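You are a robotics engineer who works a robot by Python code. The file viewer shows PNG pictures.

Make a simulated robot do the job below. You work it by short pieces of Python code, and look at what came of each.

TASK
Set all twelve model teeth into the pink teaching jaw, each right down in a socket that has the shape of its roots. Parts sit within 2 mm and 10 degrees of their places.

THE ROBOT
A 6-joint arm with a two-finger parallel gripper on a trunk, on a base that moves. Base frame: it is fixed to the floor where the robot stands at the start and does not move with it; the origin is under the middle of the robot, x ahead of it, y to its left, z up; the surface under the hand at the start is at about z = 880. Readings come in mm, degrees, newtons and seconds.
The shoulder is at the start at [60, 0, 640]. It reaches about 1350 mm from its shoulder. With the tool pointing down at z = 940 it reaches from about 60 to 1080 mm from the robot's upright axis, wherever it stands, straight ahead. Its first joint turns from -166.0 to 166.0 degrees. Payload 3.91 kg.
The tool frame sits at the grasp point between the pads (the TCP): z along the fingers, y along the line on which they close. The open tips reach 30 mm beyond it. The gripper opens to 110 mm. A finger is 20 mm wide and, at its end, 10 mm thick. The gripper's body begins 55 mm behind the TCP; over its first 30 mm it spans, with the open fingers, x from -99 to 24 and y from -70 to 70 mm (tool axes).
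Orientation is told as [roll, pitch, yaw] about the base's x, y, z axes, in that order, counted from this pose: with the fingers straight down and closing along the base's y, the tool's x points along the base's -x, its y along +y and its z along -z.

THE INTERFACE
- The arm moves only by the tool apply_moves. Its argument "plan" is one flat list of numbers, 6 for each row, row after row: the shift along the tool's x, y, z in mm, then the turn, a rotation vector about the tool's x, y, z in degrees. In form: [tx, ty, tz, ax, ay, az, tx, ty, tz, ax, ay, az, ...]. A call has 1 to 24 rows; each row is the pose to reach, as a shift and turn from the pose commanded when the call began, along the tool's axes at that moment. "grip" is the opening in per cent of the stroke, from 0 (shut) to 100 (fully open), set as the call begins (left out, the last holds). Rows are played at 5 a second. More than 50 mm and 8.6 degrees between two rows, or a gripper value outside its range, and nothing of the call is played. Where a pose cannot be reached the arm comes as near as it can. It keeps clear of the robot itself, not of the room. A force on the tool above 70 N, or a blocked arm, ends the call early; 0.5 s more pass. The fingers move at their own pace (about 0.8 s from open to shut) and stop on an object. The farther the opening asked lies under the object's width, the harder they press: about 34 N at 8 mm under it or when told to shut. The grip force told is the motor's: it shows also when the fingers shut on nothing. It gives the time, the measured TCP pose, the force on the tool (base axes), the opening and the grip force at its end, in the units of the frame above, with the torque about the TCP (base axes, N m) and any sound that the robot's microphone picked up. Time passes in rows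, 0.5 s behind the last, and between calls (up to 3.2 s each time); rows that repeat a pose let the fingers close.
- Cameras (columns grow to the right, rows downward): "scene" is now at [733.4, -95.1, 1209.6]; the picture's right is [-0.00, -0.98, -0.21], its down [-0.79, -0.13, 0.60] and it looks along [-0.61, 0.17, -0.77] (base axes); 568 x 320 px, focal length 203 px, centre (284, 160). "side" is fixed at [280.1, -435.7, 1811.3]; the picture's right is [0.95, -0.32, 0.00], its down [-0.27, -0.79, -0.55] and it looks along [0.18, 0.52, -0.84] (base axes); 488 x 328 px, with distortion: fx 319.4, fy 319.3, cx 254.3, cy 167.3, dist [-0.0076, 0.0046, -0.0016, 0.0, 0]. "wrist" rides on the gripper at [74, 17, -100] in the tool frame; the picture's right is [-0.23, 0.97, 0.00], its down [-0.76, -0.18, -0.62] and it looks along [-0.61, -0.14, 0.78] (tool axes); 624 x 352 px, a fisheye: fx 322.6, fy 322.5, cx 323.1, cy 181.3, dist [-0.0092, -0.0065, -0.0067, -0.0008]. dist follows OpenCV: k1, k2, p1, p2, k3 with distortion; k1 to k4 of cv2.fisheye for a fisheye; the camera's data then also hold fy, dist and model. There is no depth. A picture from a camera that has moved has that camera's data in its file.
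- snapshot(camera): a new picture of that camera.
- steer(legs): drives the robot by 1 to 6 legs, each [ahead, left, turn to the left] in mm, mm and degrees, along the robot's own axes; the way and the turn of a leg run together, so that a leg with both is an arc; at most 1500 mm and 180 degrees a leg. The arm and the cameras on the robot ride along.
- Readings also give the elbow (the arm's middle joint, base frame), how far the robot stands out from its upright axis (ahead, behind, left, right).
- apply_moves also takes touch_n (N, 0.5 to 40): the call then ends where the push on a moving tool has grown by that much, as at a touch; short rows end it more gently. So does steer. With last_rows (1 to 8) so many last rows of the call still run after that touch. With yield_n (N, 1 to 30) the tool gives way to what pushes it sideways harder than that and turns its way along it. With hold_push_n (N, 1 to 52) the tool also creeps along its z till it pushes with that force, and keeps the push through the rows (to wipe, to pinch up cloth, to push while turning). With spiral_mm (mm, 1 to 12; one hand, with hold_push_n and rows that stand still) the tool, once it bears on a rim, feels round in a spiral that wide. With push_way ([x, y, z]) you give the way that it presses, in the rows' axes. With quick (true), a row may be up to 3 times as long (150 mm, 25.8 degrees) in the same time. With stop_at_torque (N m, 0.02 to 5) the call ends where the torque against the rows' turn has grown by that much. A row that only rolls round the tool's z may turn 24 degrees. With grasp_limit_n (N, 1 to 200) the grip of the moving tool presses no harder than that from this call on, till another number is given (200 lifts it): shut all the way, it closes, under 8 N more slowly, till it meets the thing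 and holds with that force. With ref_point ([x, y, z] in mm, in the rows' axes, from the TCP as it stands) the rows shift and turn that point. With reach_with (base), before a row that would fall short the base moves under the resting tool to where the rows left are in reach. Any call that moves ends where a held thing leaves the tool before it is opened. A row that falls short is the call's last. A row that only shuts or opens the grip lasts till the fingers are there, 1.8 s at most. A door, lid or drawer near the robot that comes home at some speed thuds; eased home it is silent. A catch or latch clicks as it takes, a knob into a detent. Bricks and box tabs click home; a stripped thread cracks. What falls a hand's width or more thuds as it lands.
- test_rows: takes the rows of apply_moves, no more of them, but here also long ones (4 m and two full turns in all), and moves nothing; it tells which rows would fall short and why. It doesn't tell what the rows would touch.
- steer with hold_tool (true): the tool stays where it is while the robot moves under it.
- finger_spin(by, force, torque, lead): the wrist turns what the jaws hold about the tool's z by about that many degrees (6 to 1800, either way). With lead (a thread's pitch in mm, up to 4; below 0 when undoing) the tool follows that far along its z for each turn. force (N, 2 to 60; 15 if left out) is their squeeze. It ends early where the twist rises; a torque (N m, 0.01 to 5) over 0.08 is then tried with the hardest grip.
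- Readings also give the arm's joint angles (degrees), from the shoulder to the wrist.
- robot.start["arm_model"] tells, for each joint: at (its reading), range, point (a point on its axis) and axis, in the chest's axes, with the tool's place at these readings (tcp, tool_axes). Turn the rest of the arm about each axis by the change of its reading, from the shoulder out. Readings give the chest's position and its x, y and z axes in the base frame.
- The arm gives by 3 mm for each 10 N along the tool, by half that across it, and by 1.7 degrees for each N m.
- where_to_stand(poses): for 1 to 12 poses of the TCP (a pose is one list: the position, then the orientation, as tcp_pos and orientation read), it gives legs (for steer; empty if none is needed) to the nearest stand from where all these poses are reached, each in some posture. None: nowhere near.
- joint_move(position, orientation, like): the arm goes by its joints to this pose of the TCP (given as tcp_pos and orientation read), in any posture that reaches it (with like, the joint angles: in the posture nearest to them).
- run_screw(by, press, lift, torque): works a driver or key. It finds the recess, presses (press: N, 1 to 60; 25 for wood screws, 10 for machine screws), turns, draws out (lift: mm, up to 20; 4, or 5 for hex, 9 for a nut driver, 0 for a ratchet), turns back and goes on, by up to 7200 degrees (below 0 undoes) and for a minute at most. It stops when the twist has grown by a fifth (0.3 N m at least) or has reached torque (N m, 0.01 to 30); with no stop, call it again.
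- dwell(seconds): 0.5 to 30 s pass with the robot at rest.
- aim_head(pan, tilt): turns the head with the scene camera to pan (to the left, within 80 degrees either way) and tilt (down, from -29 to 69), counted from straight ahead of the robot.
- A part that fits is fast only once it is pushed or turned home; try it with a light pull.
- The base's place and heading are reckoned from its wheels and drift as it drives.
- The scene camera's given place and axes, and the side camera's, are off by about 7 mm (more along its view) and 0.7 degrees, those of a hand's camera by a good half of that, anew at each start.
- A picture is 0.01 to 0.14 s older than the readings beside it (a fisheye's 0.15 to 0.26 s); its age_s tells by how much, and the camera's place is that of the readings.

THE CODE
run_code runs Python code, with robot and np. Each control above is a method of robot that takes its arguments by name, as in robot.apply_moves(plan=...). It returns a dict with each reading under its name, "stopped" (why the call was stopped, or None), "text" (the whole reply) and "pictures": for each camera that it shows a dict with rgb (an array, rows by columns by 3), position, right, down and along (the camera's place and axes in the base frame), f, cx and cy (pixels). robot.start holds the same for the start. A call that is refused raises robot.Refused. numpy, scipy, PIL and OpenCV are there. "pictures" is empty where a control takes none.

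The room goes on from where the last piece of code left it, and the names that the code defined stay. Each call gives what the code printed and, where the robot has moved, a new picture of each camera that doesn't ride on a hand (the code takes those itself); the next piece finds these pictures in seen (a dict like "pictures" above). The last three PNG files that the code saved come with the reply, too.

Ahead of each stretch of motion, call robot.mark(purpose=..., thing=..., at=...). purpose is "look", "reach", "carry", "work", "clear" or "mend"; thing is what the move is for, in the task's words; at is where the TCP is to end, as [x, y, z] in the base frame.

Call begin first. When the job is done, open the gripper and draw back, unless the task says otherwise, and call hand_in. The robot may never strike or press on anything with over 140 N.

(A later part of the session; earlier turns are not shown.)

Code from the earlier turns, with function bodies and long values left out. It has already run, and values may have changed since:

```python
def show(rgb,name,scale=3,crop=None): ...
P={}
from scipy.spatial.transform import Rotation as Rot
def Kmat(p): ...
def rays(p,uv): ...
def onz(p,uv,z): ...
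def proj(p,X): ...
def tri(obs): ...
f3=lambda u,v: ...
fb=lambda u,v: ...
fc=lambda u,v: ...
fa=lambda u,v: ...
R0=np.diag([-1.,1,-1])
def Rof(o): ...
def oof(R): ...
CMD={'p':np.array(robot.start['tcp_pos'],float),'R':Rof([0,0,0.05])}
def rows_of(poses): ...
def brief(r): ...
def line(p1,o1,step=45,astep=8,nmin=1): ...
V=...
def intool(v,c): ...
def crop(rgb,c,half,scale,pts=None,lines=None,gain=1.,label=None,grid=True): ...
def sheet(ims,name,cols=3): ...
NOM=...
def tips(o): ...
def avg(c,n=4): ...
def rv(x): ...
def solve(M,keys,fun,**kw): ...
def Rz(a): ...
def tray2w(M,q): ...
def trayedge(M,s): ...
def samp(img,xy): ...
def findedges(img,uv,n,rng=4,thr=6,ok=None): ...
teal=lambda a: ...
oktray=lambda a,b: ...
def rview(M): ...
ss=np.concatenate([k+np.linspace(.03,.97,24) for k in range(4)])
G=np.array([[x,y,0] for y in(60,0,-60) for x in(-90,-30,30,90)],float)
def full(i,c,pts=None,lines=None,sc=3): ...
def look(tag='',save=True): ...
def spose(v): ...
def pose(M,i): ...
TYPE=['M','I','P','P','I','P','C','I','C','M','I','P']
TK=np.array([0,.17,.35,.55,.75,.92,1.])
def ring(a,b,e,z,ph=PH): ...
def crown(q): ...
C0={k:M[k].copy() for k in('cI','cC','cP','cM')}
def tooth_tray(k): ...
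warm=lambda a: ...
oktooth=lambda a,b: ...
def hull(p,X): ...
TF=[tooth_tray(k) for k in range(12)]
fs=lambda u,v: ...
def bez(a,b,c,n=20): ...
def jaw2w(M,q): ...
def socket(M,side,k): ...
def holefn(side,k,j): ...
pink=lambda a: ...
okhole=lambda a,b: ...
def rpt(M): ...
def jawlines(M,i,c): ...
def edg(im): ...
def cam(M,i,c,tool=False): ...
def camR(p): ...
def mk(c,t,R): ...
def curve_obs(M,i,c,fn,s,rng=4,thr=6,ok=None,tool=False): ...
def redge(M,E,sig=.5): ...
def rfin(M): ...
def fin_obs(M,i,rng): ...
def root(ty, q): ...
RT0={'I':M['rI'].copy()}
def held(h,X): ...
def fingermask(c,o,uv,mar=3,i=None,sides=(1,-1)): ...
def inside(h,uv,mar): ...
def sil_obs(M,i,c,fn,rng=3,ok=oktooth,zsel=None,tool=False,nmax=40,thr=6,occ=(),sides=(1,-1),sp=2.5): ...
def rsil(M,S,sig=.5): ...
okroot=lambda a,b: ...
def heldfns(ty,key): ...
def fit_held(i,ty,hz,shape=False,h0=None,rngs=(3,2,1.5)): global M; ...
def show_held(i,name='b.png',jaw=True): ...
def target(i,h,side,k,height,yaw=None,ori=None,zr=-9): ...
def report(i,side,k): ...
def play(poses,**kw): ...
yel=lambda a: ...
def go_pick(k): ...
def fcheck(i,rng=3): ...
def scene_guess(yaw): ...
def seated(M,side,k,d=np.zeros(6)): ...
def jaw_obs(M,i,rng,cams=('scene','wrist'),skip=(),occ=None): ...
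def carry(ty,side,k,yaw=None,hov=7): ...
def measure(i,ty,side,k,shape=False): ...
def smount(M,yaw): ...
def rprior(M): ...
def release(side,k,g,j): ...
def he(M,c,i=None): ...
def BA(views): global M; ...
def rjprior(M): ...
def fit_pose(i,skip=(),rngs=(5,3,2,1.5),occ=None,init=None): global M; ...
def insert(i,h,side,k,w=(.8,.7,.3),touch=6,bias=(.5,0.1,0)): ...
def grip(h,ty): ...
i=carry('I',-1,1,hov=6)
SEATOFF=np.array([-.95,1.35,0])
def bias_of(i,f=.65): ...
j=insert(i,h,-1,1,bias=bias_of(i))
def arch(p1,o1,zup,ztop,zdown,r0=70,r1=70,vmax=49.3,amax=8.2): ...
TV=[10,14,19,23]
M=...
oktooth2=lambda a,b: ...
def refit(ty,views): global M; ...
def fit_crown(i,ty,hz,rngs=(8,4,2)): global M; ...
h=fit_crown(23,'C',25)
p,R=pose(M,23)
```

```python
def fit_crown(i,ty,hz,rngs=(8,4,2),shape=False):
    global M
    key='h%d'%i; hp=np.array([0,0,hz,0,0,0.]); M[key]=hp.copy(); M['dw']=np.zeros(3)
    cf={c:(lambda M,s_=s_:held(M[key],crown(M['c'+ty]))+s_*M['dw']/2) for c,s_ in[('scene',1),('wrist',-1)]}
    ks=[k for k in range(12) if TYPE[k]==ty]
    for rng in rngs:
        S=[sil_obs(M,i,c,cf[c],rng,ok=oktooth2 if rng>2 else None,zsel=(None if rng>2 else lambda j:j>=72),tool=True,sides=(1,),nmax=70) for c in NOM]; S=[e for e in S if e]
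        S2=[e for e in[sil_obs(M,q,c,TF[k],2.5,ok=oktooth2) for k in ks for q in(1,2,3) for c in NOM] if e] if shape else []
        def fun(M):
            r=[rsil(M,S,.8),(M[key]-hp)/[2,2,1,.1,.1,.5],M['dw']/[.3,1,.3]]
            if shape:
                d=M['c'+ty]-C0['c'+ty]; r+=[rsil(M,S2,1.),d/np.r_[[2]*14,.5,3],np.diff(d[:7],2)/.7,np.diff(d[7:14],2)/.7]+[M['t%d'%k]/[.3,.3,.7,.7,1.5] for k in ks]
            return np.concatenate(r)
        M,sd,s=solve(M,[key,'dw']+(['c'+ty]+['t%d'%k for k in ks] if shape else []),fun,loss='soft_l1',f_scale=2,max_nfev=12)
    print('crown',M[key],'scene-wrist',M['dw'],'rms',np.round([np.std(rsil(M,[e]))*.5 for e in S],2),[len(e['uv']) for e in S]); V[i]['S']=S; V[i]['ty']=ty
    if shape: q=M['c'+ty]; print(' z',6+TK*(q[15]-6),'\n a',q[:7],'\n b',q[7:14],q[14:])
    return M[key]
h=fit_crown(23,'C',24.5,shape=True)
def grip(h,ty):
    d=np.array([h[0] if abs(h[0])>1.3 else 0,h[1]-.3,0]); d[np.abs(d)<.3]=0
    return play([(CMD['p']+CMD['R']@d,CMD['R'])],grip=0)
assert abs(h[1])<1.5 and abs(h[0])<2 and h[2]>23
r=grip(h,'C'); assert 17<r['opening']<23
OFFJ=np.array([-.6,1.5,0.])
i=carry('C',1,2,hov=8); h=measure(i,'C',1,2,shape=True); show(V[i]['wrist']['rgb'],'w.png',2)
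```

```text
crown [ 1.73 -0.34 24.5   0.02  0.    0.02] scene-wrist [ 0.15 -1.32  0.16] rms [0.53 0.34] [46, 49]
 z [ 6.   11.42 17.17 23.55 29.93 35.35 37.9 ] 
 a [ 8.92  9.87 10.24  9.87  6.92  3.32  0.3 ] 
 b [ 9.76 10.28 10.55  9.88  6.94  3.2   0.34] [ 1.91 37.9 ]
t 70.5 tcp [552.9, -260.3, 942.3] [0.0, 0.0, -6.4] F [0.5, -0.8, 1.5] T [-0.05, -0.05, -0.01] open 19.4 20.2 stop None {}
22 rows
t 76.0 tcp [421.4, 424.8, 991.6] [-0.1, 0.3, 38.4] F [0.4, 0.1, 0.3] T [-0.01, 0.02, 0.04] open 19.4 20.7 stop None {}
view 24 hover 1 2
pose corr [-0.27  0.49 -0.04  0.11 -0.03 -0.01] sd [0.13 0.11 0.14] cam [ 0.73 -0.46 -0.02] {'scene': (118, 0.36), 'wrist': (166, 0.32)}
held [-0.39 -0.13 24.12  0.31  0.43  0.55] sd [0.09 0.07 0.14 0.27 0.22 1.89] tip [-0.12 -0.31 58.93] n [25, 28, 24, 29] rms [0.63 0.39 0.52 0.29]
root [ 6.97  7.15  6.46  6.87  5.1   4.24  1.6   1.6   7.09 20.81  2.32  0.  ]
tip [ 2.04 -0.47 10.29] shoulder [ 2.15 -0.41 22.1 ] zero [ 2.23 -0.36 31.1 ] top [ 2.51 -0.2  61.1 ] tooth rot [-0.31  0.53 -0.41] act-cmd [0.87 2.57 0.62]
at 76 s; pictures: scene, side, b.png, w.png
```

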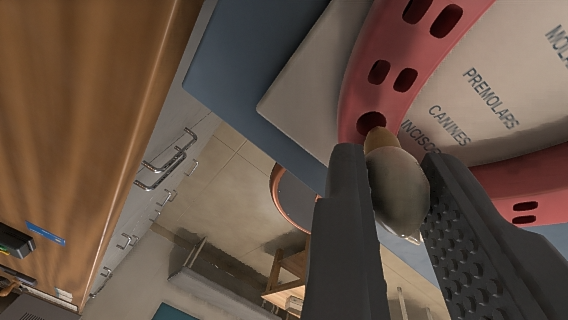

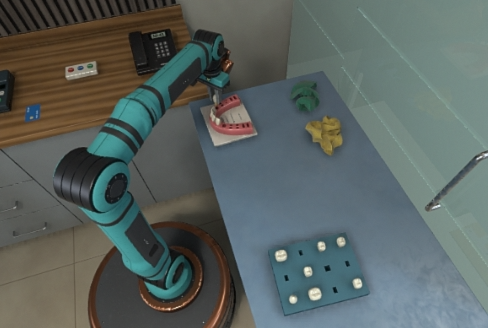

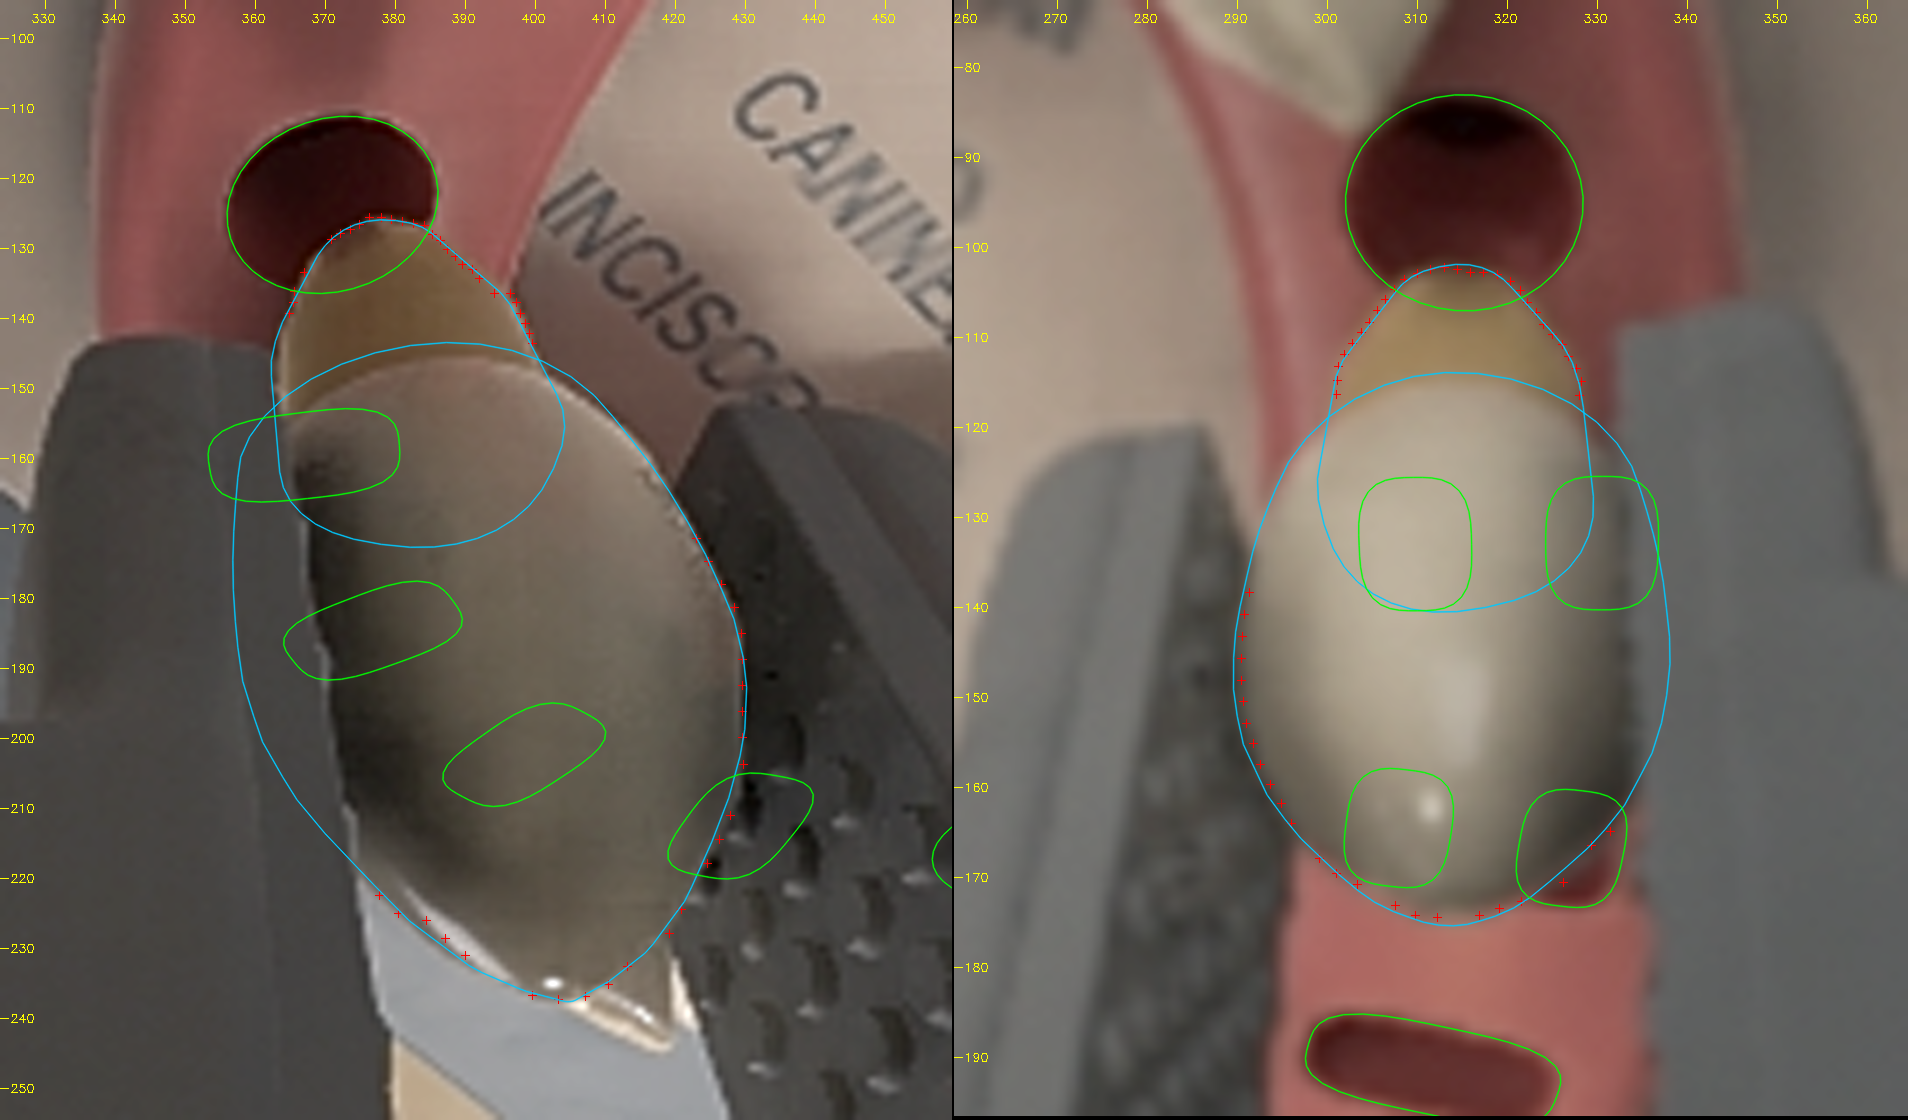

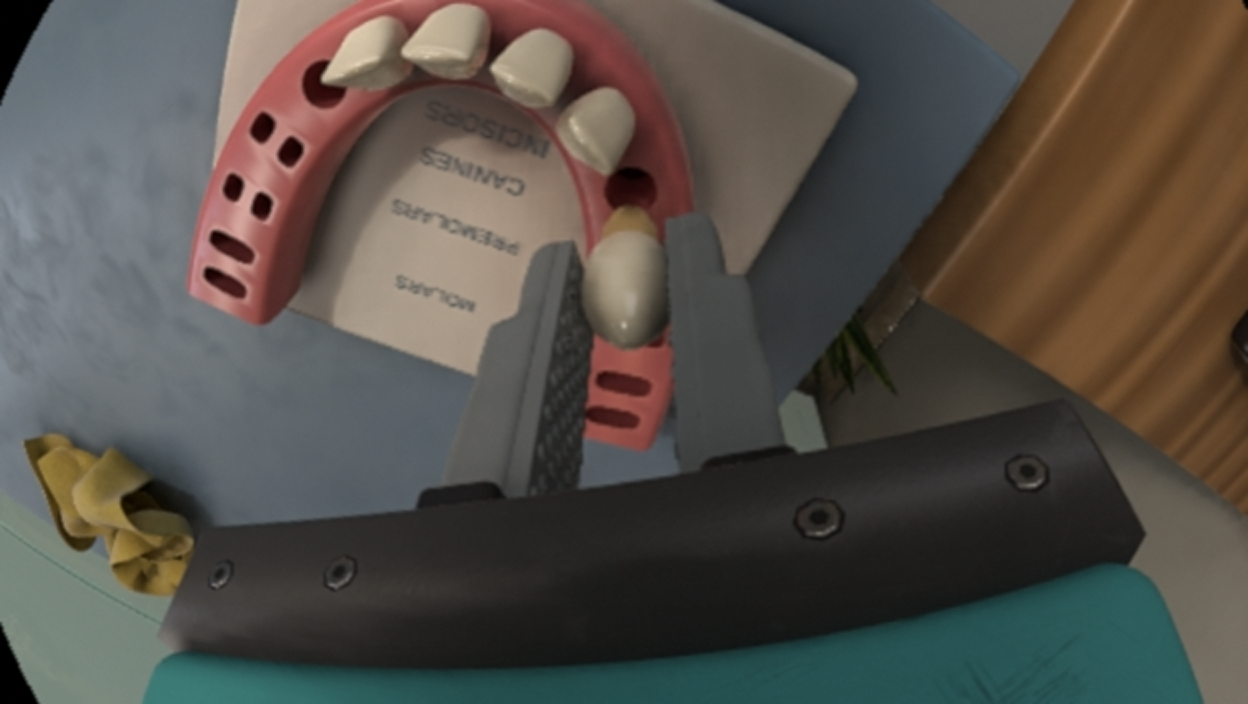

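```python
def enter(i,h,side,k,w=(.8,.7,.3),depth=3):
    X,a=socket(M,side,k); p,R=pose(M,i); ty=V[i]['ty']
    rot=Rot.from_matrix(Rz(a).T@R@rv(h[3:])@R0).as_rotvec(degrees=True)
    Rn=rv(Rz(a)@(-rot*np.array(w)))@CMD['R']
    pe,o=target(i,h,side,k,M['r'+ty][9]-depth,ori=oof(Rn),zr=-9); pe=pe+bias_of(i); z0=CMD['p'][2]
    r=play([(np.array([pe[0],pe[1],z]),Rn) for z in np.linspace(z0-3,pe[2],3)],touch_n=5)
    v=look('mouth %d %d'%(side,k),save=False); j=len(V)-1
    fit_pose(j,occ=[held(h,X) for X in [crown(M['c'+ty])]+root(ty,M['r'+ty])]); M['h%d'%j]=h; V[j]['ty']=ty; V[j]['S']=[]; report(j,side,k); show_held(j); return j
i2=enter(i,h,1,2,w=(.5,.5,0))
```

```text
t 77.6 tcp [419.4, 422.5, 976.9] [-0.1, -0.2, 38.4] F [0.7, 0.2, -0.1] T [0.04, -0.04, -0.02] open 19.4 19.8 stop None {}
view 25 mouth 1 2
pose corr [-0.56 -0.4  -0.2   0.01 -0.03 -0.05] sd [0.1  0.09 0.11] cam [-0.06 -0.01  0.07] {'scene': (100, 0.45), 'wrist': (173, 0.27)}
tip [-1.46 -0.63 -4.05] shoulder [-1.42 -0.55  7.76] zero [-1.39 -0.48 16.76] top [-1.29 -0.27 46.76] tooth rot [-0.41  0.19 -0.46] act-cmd [-1.26  0.6  -0.43]
at 78 s; pictures: scene, side, b.png
```

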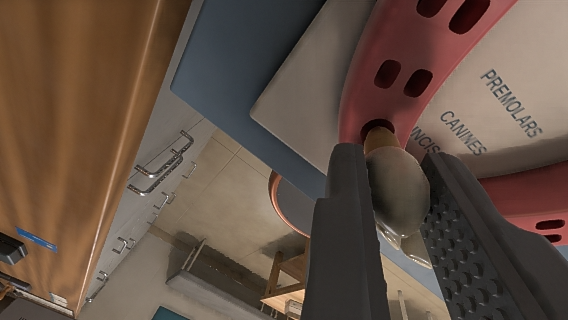

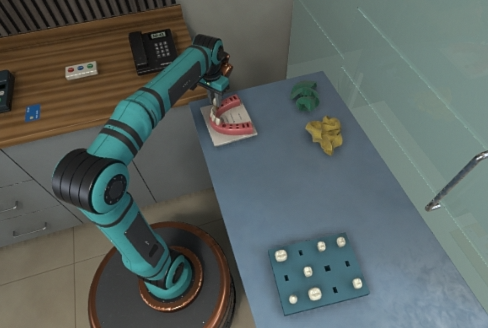

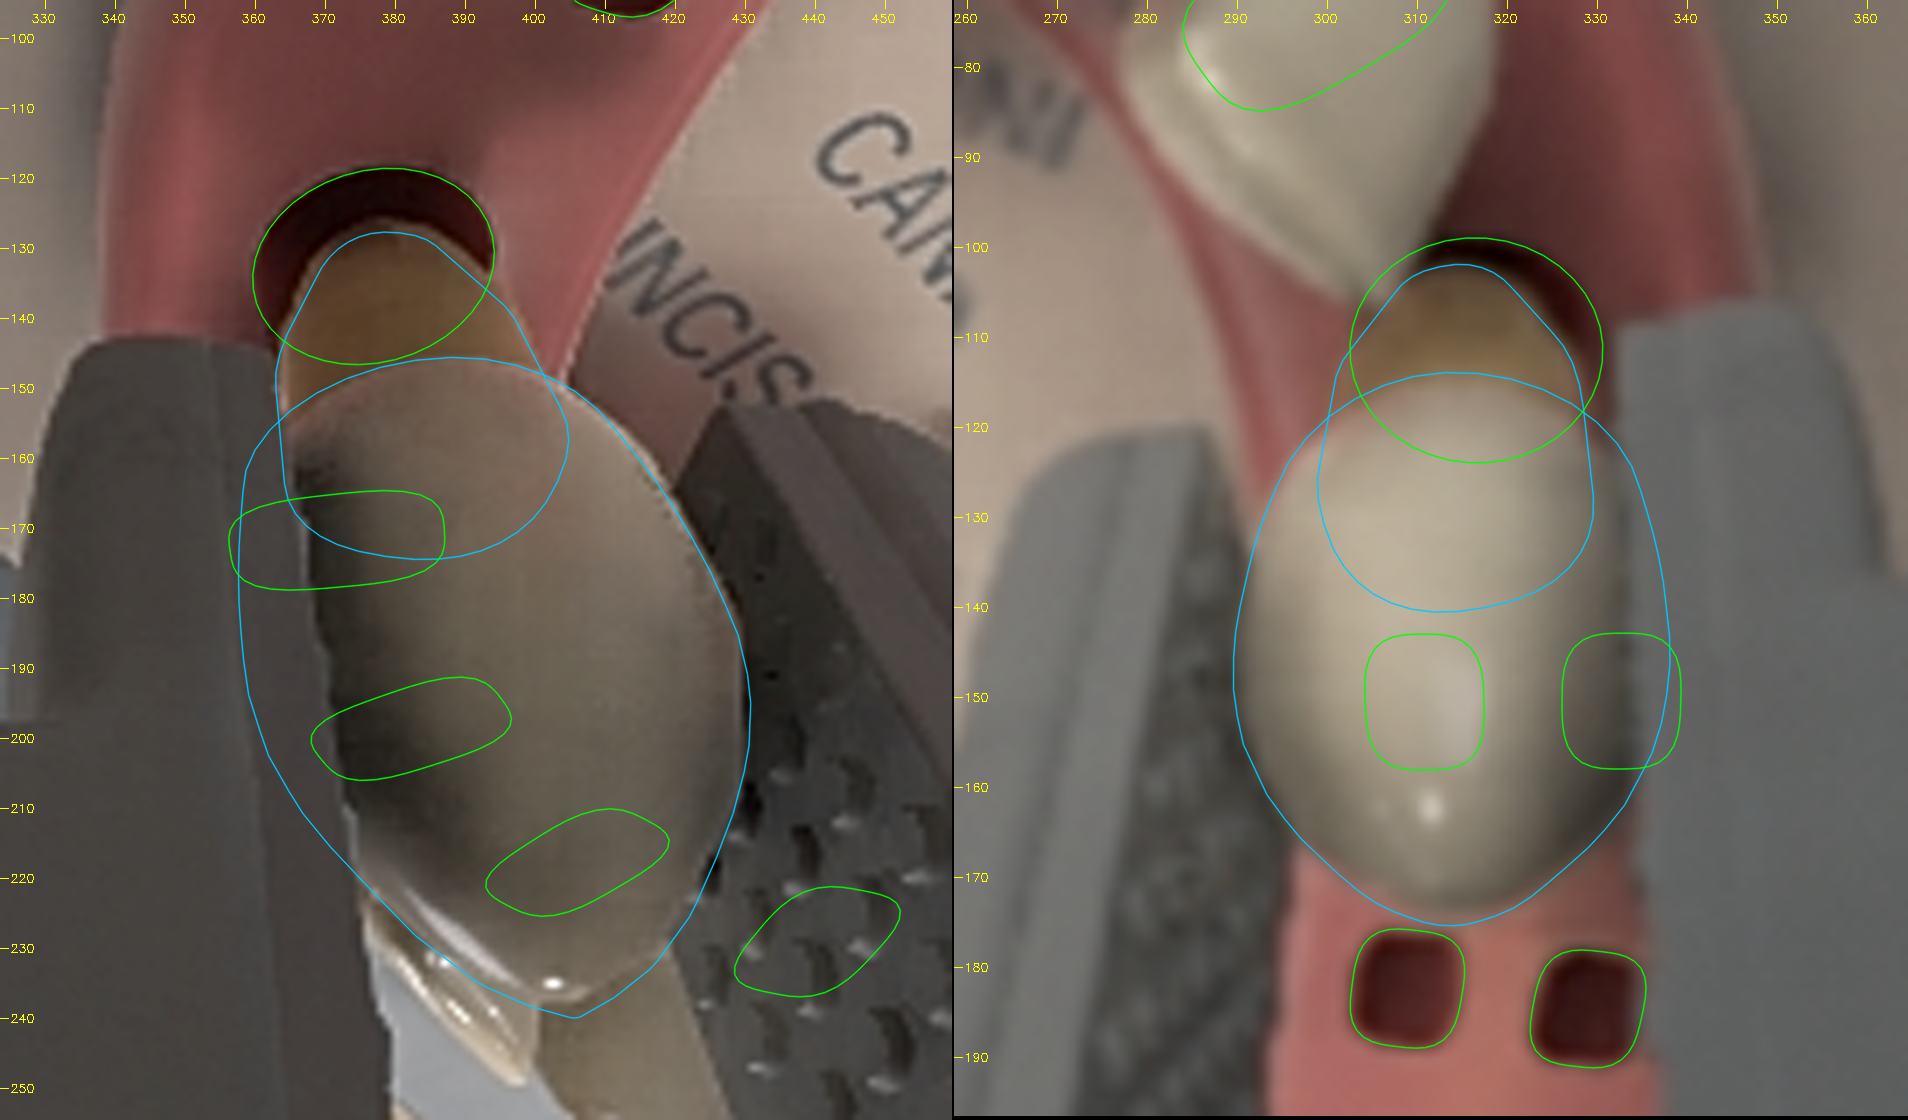

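```python
def cam(M,i,c,tool=False):
    if c=='side': return mk(c,P['side']['position']+M['side'][:3],rv(M['side'][3:])@camR(P['side']))
    t,Q=he(M,c,i)
    if i is None or tool: return mk(c,t,Q)
    p,R=pose(M,i)
    if c=='wrist' and 'w%d'%i in M: p=p+M['w%d'%i]
    return mk(c,p+R@t,R@Q)
def fit_pose(i,skip=(),rngs=(5,3,2,1.5),occ=None,init=None):
    global M
    k='v%d'%i; M[k]=np.zeros(6) if init is None else init.copy(); d='sd%d'%i; M[d]=np.zeros(3); w='w%d'%i; M[w]=np.zeros(3)
    sw=.5 if V[i]['tag'].startswith('hover') else .15
    EF=fin_obs(M,i,2.5); M,sd,s=solve(M,[d],lambda M:np.r_[redge(M,EF,.7),M[d]/.12],loss='soft_l1')
    for rng in rngs:
        E=jaw_obs(M,i,rng,skip=skip,occ=occ)
        M,sd,s=solve(M,[k,w],lambda M:np.r_[redge(M,E),M[k]/[1,1,1,.1,.1,.1],M[w]/sw],loss='soft_l1',max_nfev=15)
    V[i]['EJ']=E
    print('pose corr',M[k],'sd',sd[k][:3],'cam',M[d],'wrist lag',M[w],{c:(sum(len(e['s']) for e in E if e['c']==c),round(float(np.sqrt(np.mean(np.r_[0,redge(M,[e for e in E if e['c']==c])]**2)))*.5,2)) for c in NOM})
h=measure(i2,'C',1,2,shape=True)
SEATOFF=np.array([-1.,1.2,0])
X,a=socket(M,1,2); p,R=pose(M,i2); e=R@held(h,[0,0,-9])[0]+p-X; assert np.hypot(*e[:2])<2 and np.abs(h[3:5]).max()<2
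j=insert(i2,h,1,2,w=(.5,.5,0),bias=bias_of(i2,.4))
```

```text
pose corr [-0.5  -0.33 -0.21  0.03 -0.01 -0.04] sd [0.09 0.06 0.12] cam [-0.   -0.04  0.01] wrist lag [-0.08 -0.1   0.09] {'scene': (100, 0.45), 'wrist': (170, 0.28)}
held [-0.7  -0.15 24.67  0.43  0.65  0.18] sd [0.09 0.07 0.14 0.27 0.23 1.88] tip [-0.31 -0.41 58.97] n [25, 23, 25, 19] rms [0.79 0.23 0.48 0.47]
root [ 6.8   6.8   6.66  6.77  5.37  4.8   1.6   1.6   8.75 20.31  2.03  0.  ]
tip [-1.19 -0.69 -4.11] shoulder [-1.1  -0.59  7.2 ] zero [-1.04 -0.51 16.2 ] top [-0.82 -0.25 46.2 ] tooth rot [-0.5   0.41 -0.09] act-cmd [-1.2   0.66 -0.45]
to [420.91 422.69 953.71] [ 0.41 -0.47 38.37] from [420.5  422.05 976.91]
t 80.6 tcp [420.0, 424.8, 954.2] [0.3, -0.5, 38.4] F [-1.1, -0.9, 2.7] T [-0.01, 0.0, 0.0] open 19.4 20.9 stop stopped in row 12: the force on the tool changed by as much as was asked; the commanded pose now lies on the row's line, as far along as the tool got {}
view 26 seat 1 2
pose corr [-0.33 -0.24  0.05 -0.03  0.02 -0.05] sd [0.06 0.11 0.18] cam [ 0.04 -0.02 -0.01] wrist lag [-0.18 -0.23 -0.2 ] {'scene': (59, 0.67), 'wrist': (150, 0.21)}
tip [  0.79   0.54 -26.61] shoulder [  0.82   0.56 -15.3 ] zero [ 0.85  0.58 -6.3 ] top [ 0.95  0.65 23.7 ] tooth rot [-0.13  0.18 -0.1 ] act-cmd [-0.77  1.75  0.26]
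at 81 s; pictures: scene, side, b.png
```

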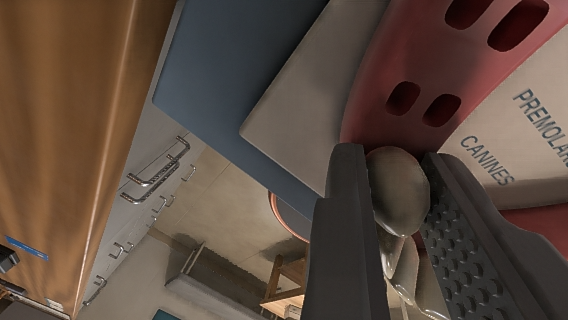

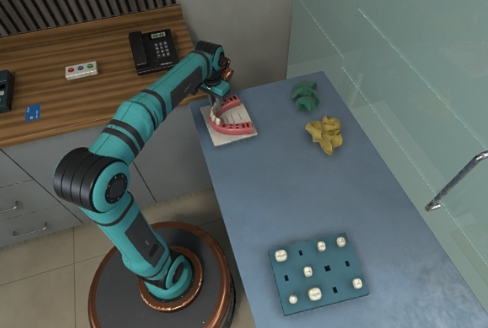

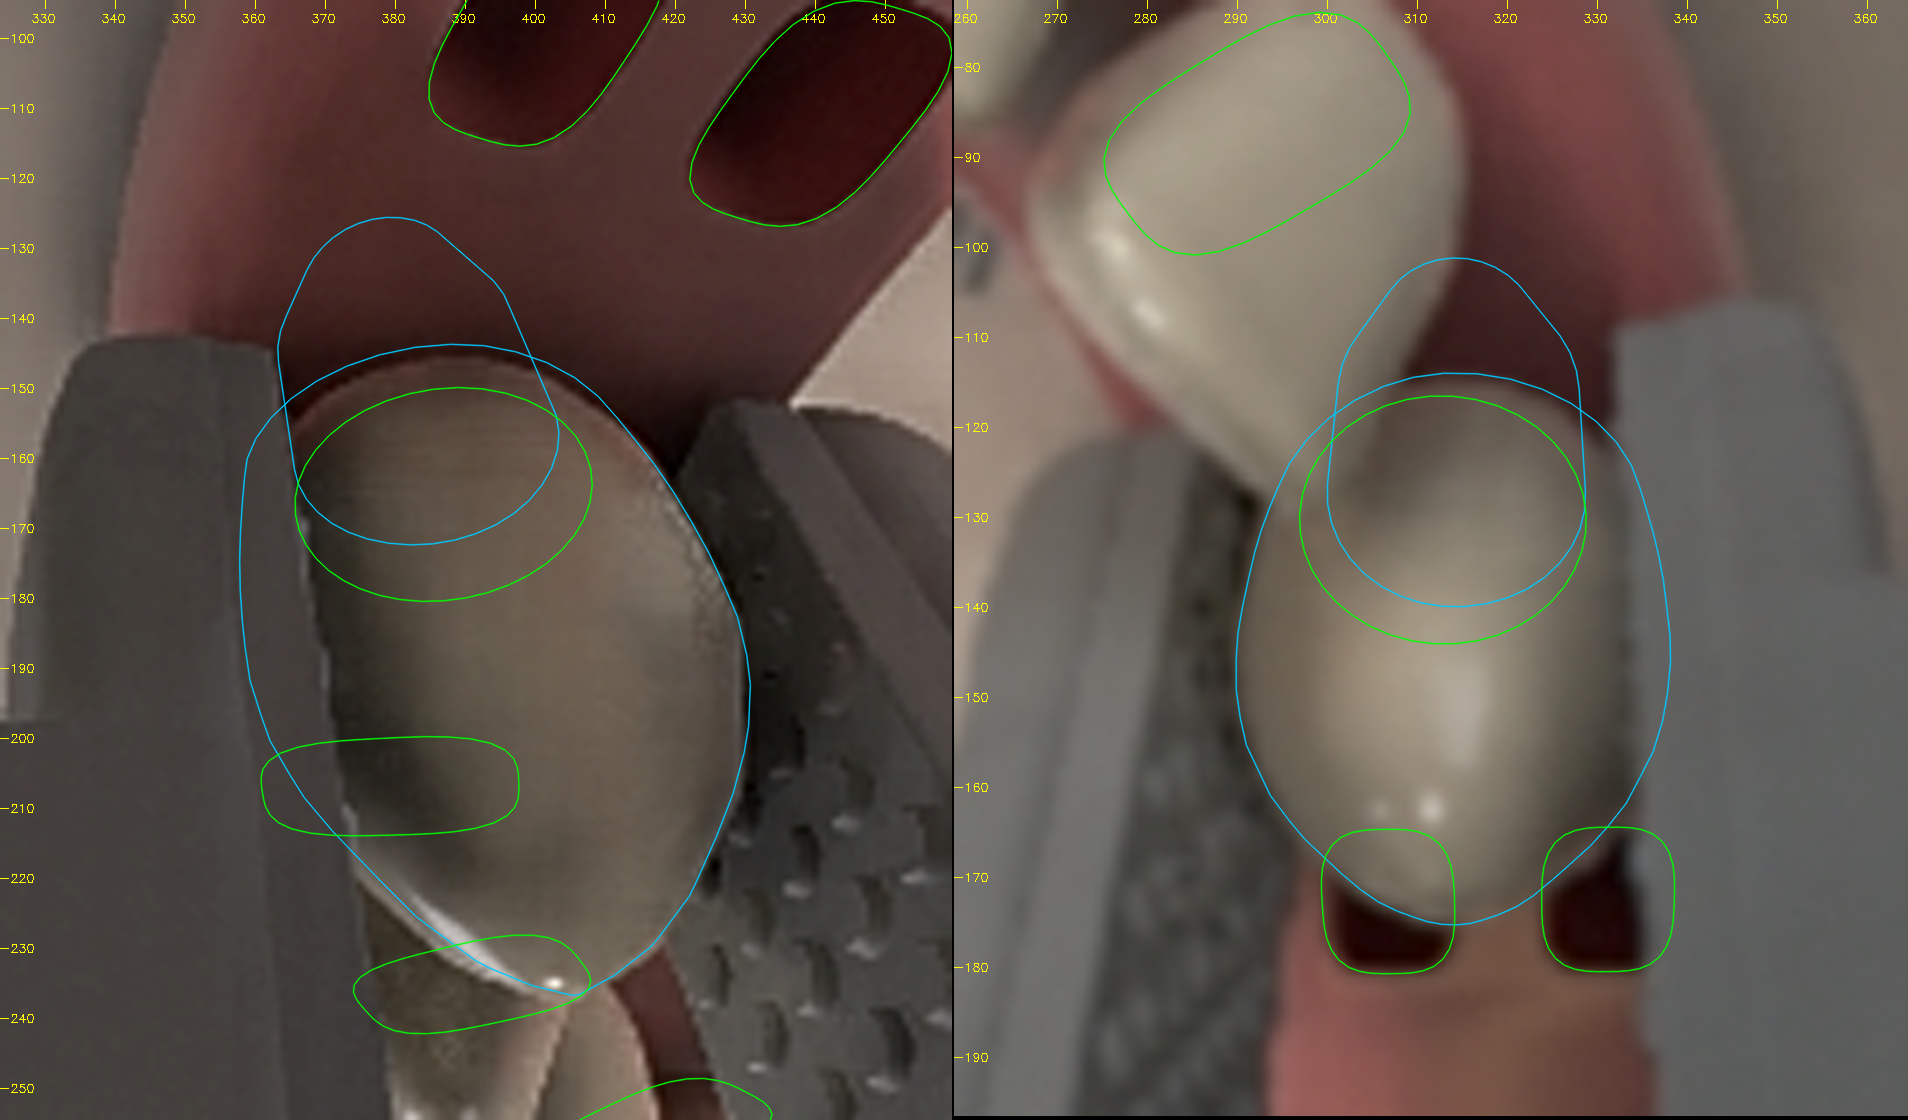

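```python
SEATOFF=np.array([-.8,1.45,0]); OFFT=np.array([-.6,.8,1.0])
release(1,2,30,j)
h=go_pick(8)
```

```text
t 81.3 tcp [420.0, 424.4, 953.6] [0.3, -0.4, 38.4] F [-0.6, 0.2, -0.5] T [-0.01, 0.01, 0.03] open 33.5 0.1 stop None {'mean force': [0.07, -0.15, 0.26]}
view 27 released 1 2
23 rows
t 87.0 tcp [428.1, -305.8, 942.2] [0.2, 0.1, -6.0] F [0.9, -0.9, 0.1] T [-0.01, -0.01, 0.0] open 36.5 0.0 stop None {}
view 28 at tooth 8
scene pose - cmd [-0.26  0.81  0.56] [ 0.17  0.03 -5.96]
finger check [-0.09  0.11 -0.03  0.25  0.01]
crown [ 0.75  0.32 24.55  0.02  0.01  0.  ] scene-wrist [-0.02 -1.23  0.07] rms [0.71 0.34] [48, 43]
at 87 s; pictures: scene, side, c.png, a.png
```

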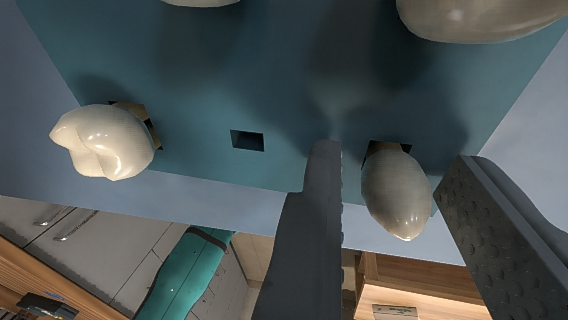

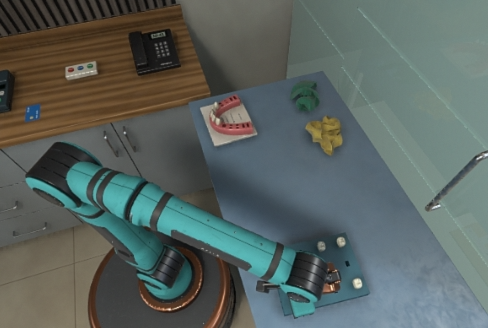

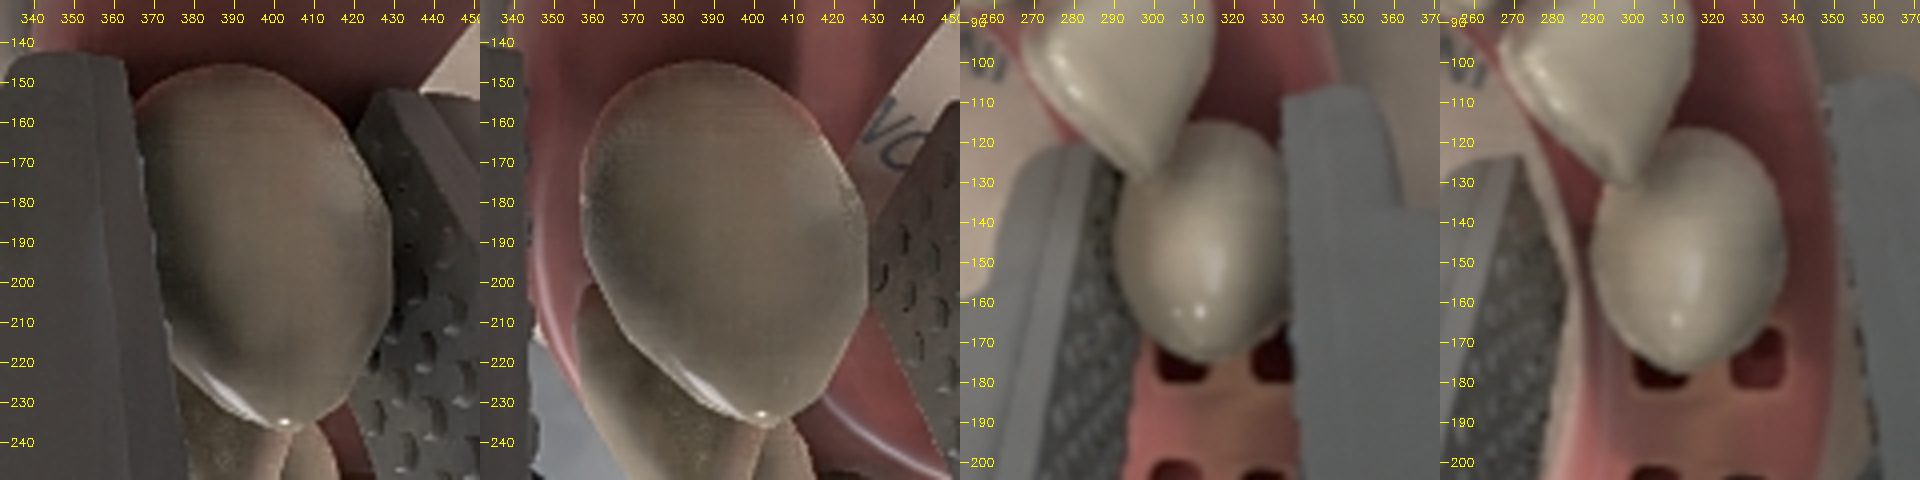

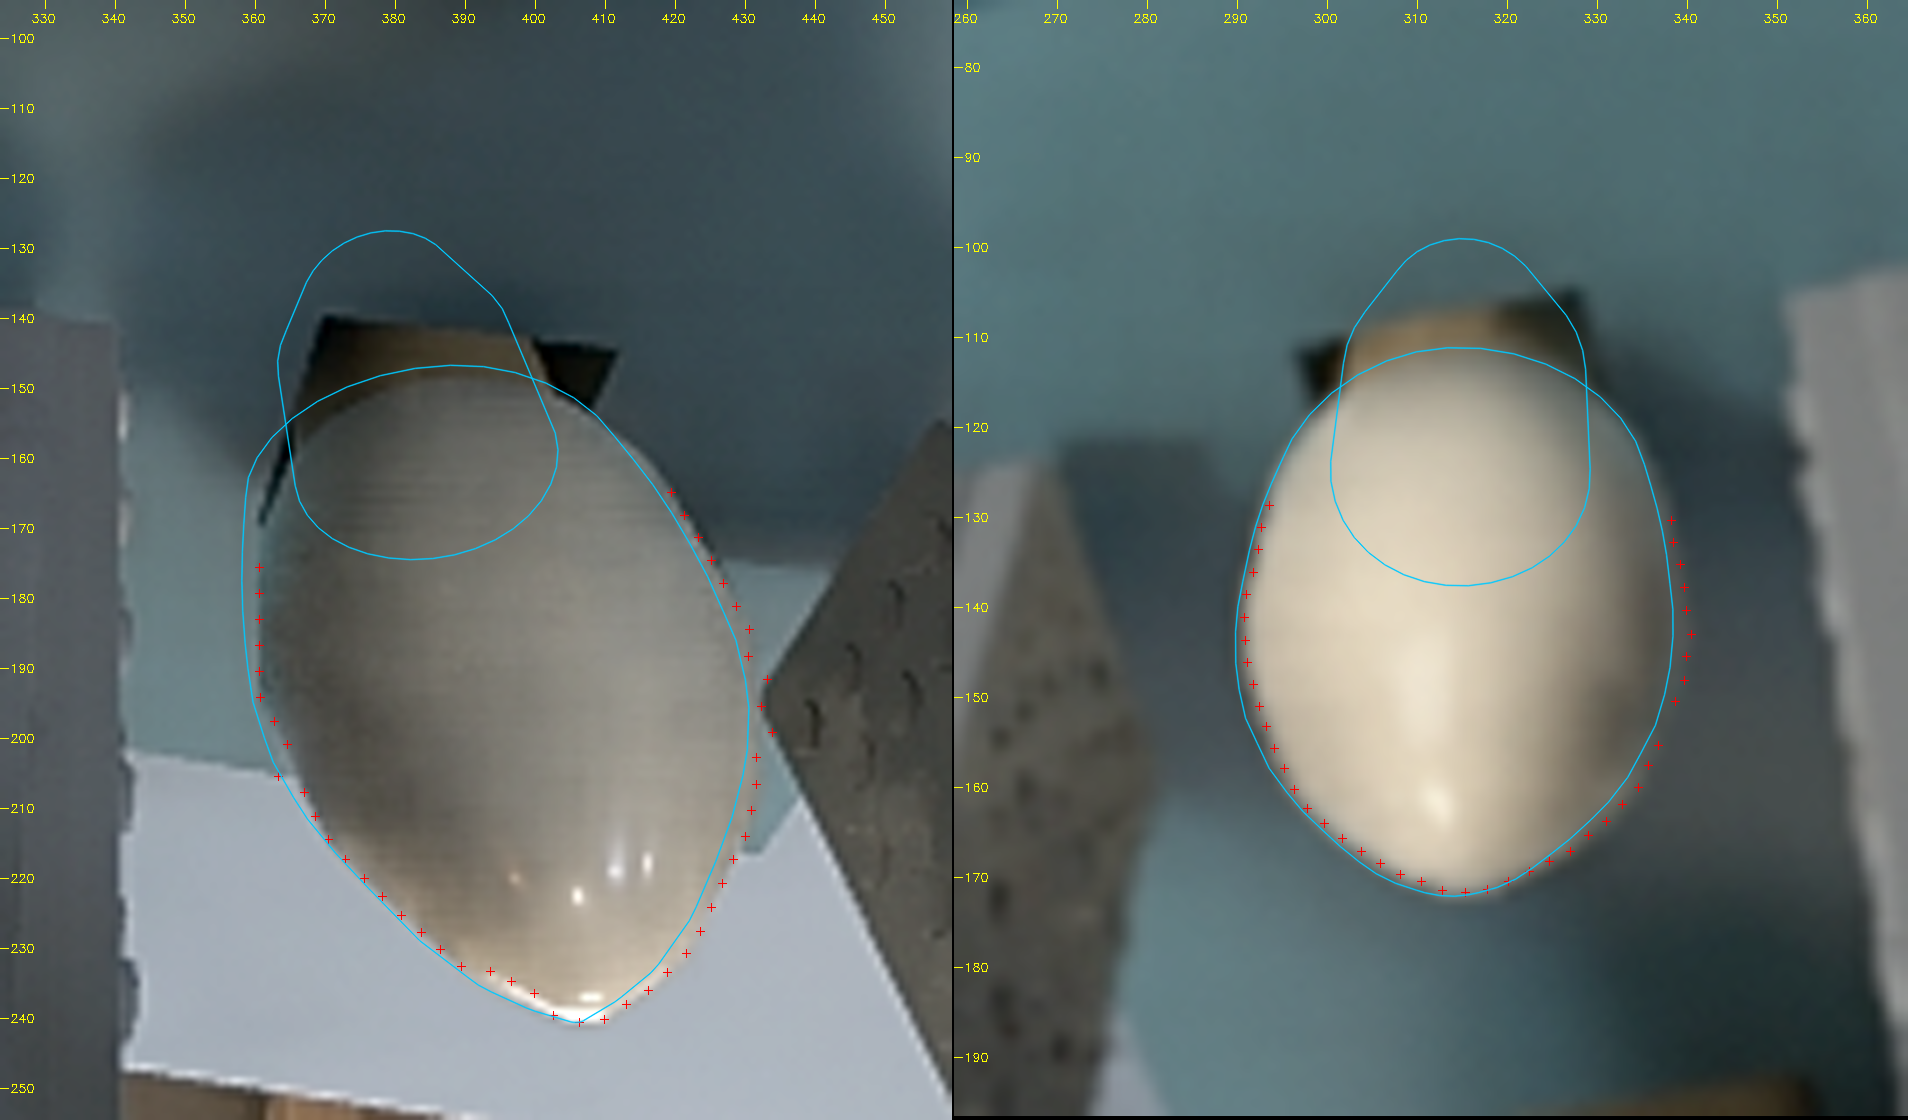

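```python
r=grip(h,'C'); assert 17<r['opening']<23
OFFJ=np.array([-.8,1.45,0.5])
i=carry('C',-1,2,hov=6); h=measure(i,'C',-1,2); show(V[i]['wrist']['rgb'],'w.png',2)
```

```text
t 88.0 tcp [429.2, -306.8, 942.0] [-0.2, 0.2, -6.0] F [0.1, -0.6, 0.5] T [0.02, 0.01, -0.02] open 19.2 22.4 stop None {'mean force': [-0.22, -0.1, 0.09]}
21 rows
t 93.5 tcp [421.2, 330.1, 985.6] [0.0, -0.1, -35.4] F [0.1, -0.3, 0.6] T [0.02, 0.0, 0.03] open 19.2 22.4 stop None {}
view 29 hover -1 2
pose corr [ 0.14  1.06 -0.2   0.02 -0.05  0.04] sd [0.11 0.1  0.15] cam [ 0.   -0.11  0.01] wrist lag [ 0.27  0.06 -1.05] {'scene': (192, 0.27), 'wrist': (92, 0.19)}
held [ 0.76 -0.12 25.33  0.43  0.33 -2.53] sd [0.08 0.06 0.09 0.16 0.18 2.84] tip [ 0.95 -0.38 59.64] n [27, 31, 27, 18] rms [0.53 0.44 0.33 0.31]
tip [-1.09 -0.48  4.76] shoulder [-1.06 -0.41 16.08] zero [-1.03 -0.34 25.08] top [-0.94 -0.14 55.07] tooth rot [-0.39  0.18  2.73] act-cmd [-1.33  1.45 -0.4 ]
at 93 s; pictures: scene, side, b.png, w.png
```

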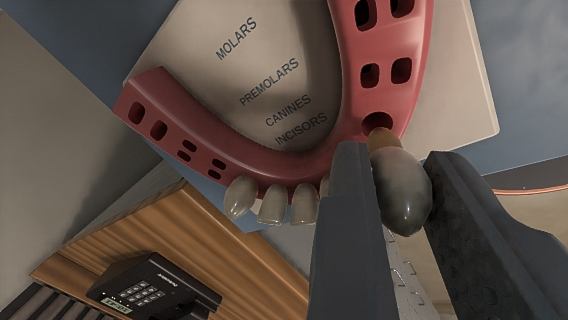

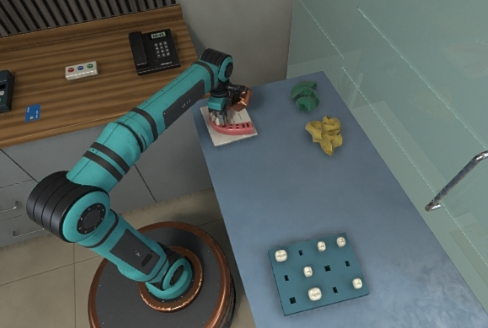

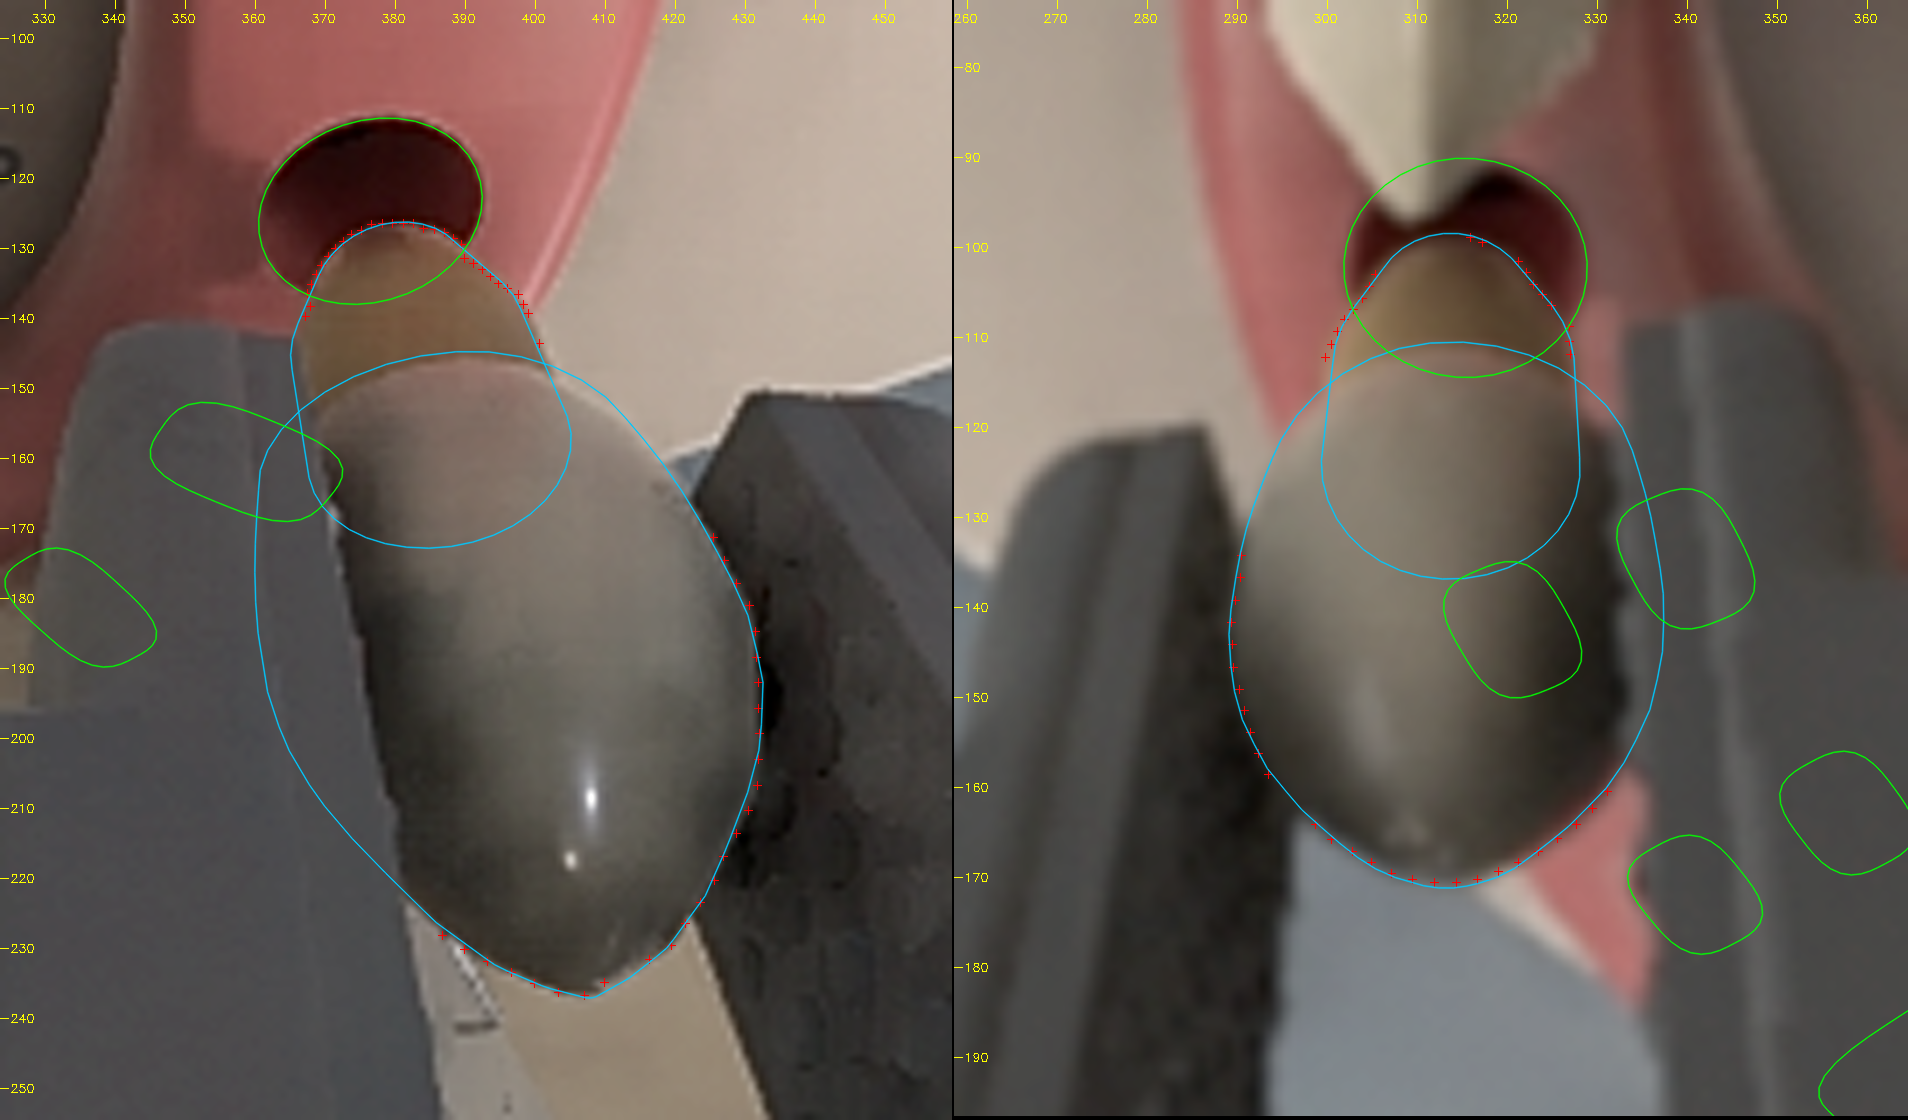

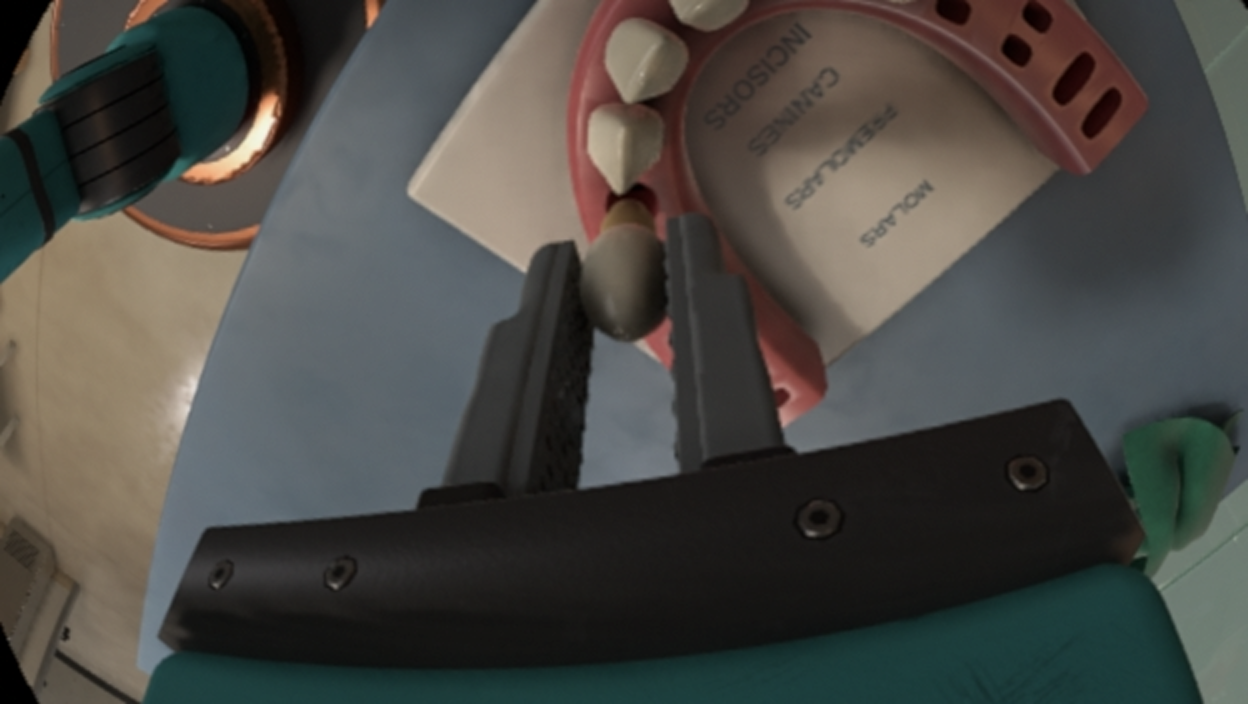

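```python
j=insert(i,h,-1,2,w=(.5,.5,0),bias=bias_of(i,.85))
```

```text
to [424.28 328.11 954.33] [  0.19  -0.09 -35.62] from [423.8  328.49 986.41]
t 96.5 tcp [423.0, 329.5, 954.5] [0.0, 0.0, -35.4] F [-1.1, -0.7, 0.5] T [0.03, 0.04, 0.0] open 19.2 22.9 stop stopped in row 12: the force on the tool changed by as much as was asked; the commanded pose now lies on the row's line, as far along as the tool got {}
view 30 seat -1 2
pose corr [ 0.14  0.77  0.06  0.04 -0.02  0.06] sd [0.06 0.05 0.1 ] cam [ 0.04 -0.09 -0.01] wrist lag [ 0.02 -0.31 -0.63] {'scene': (182, 0.42), 'wrist': (106, 0.12)}
tip [  0.61  -0.23 -26.5 ] shoulder [  0.67  -0.15 -15.19] zero [ 0.72 -0.08 -6.19] top [ 0.87  0.13 23.81] tooth rot [-0.4   0.31  2.75] act-cmd [-0.16  0.98  0.74]
at 96 s; pictures: scene, side, b.png
```

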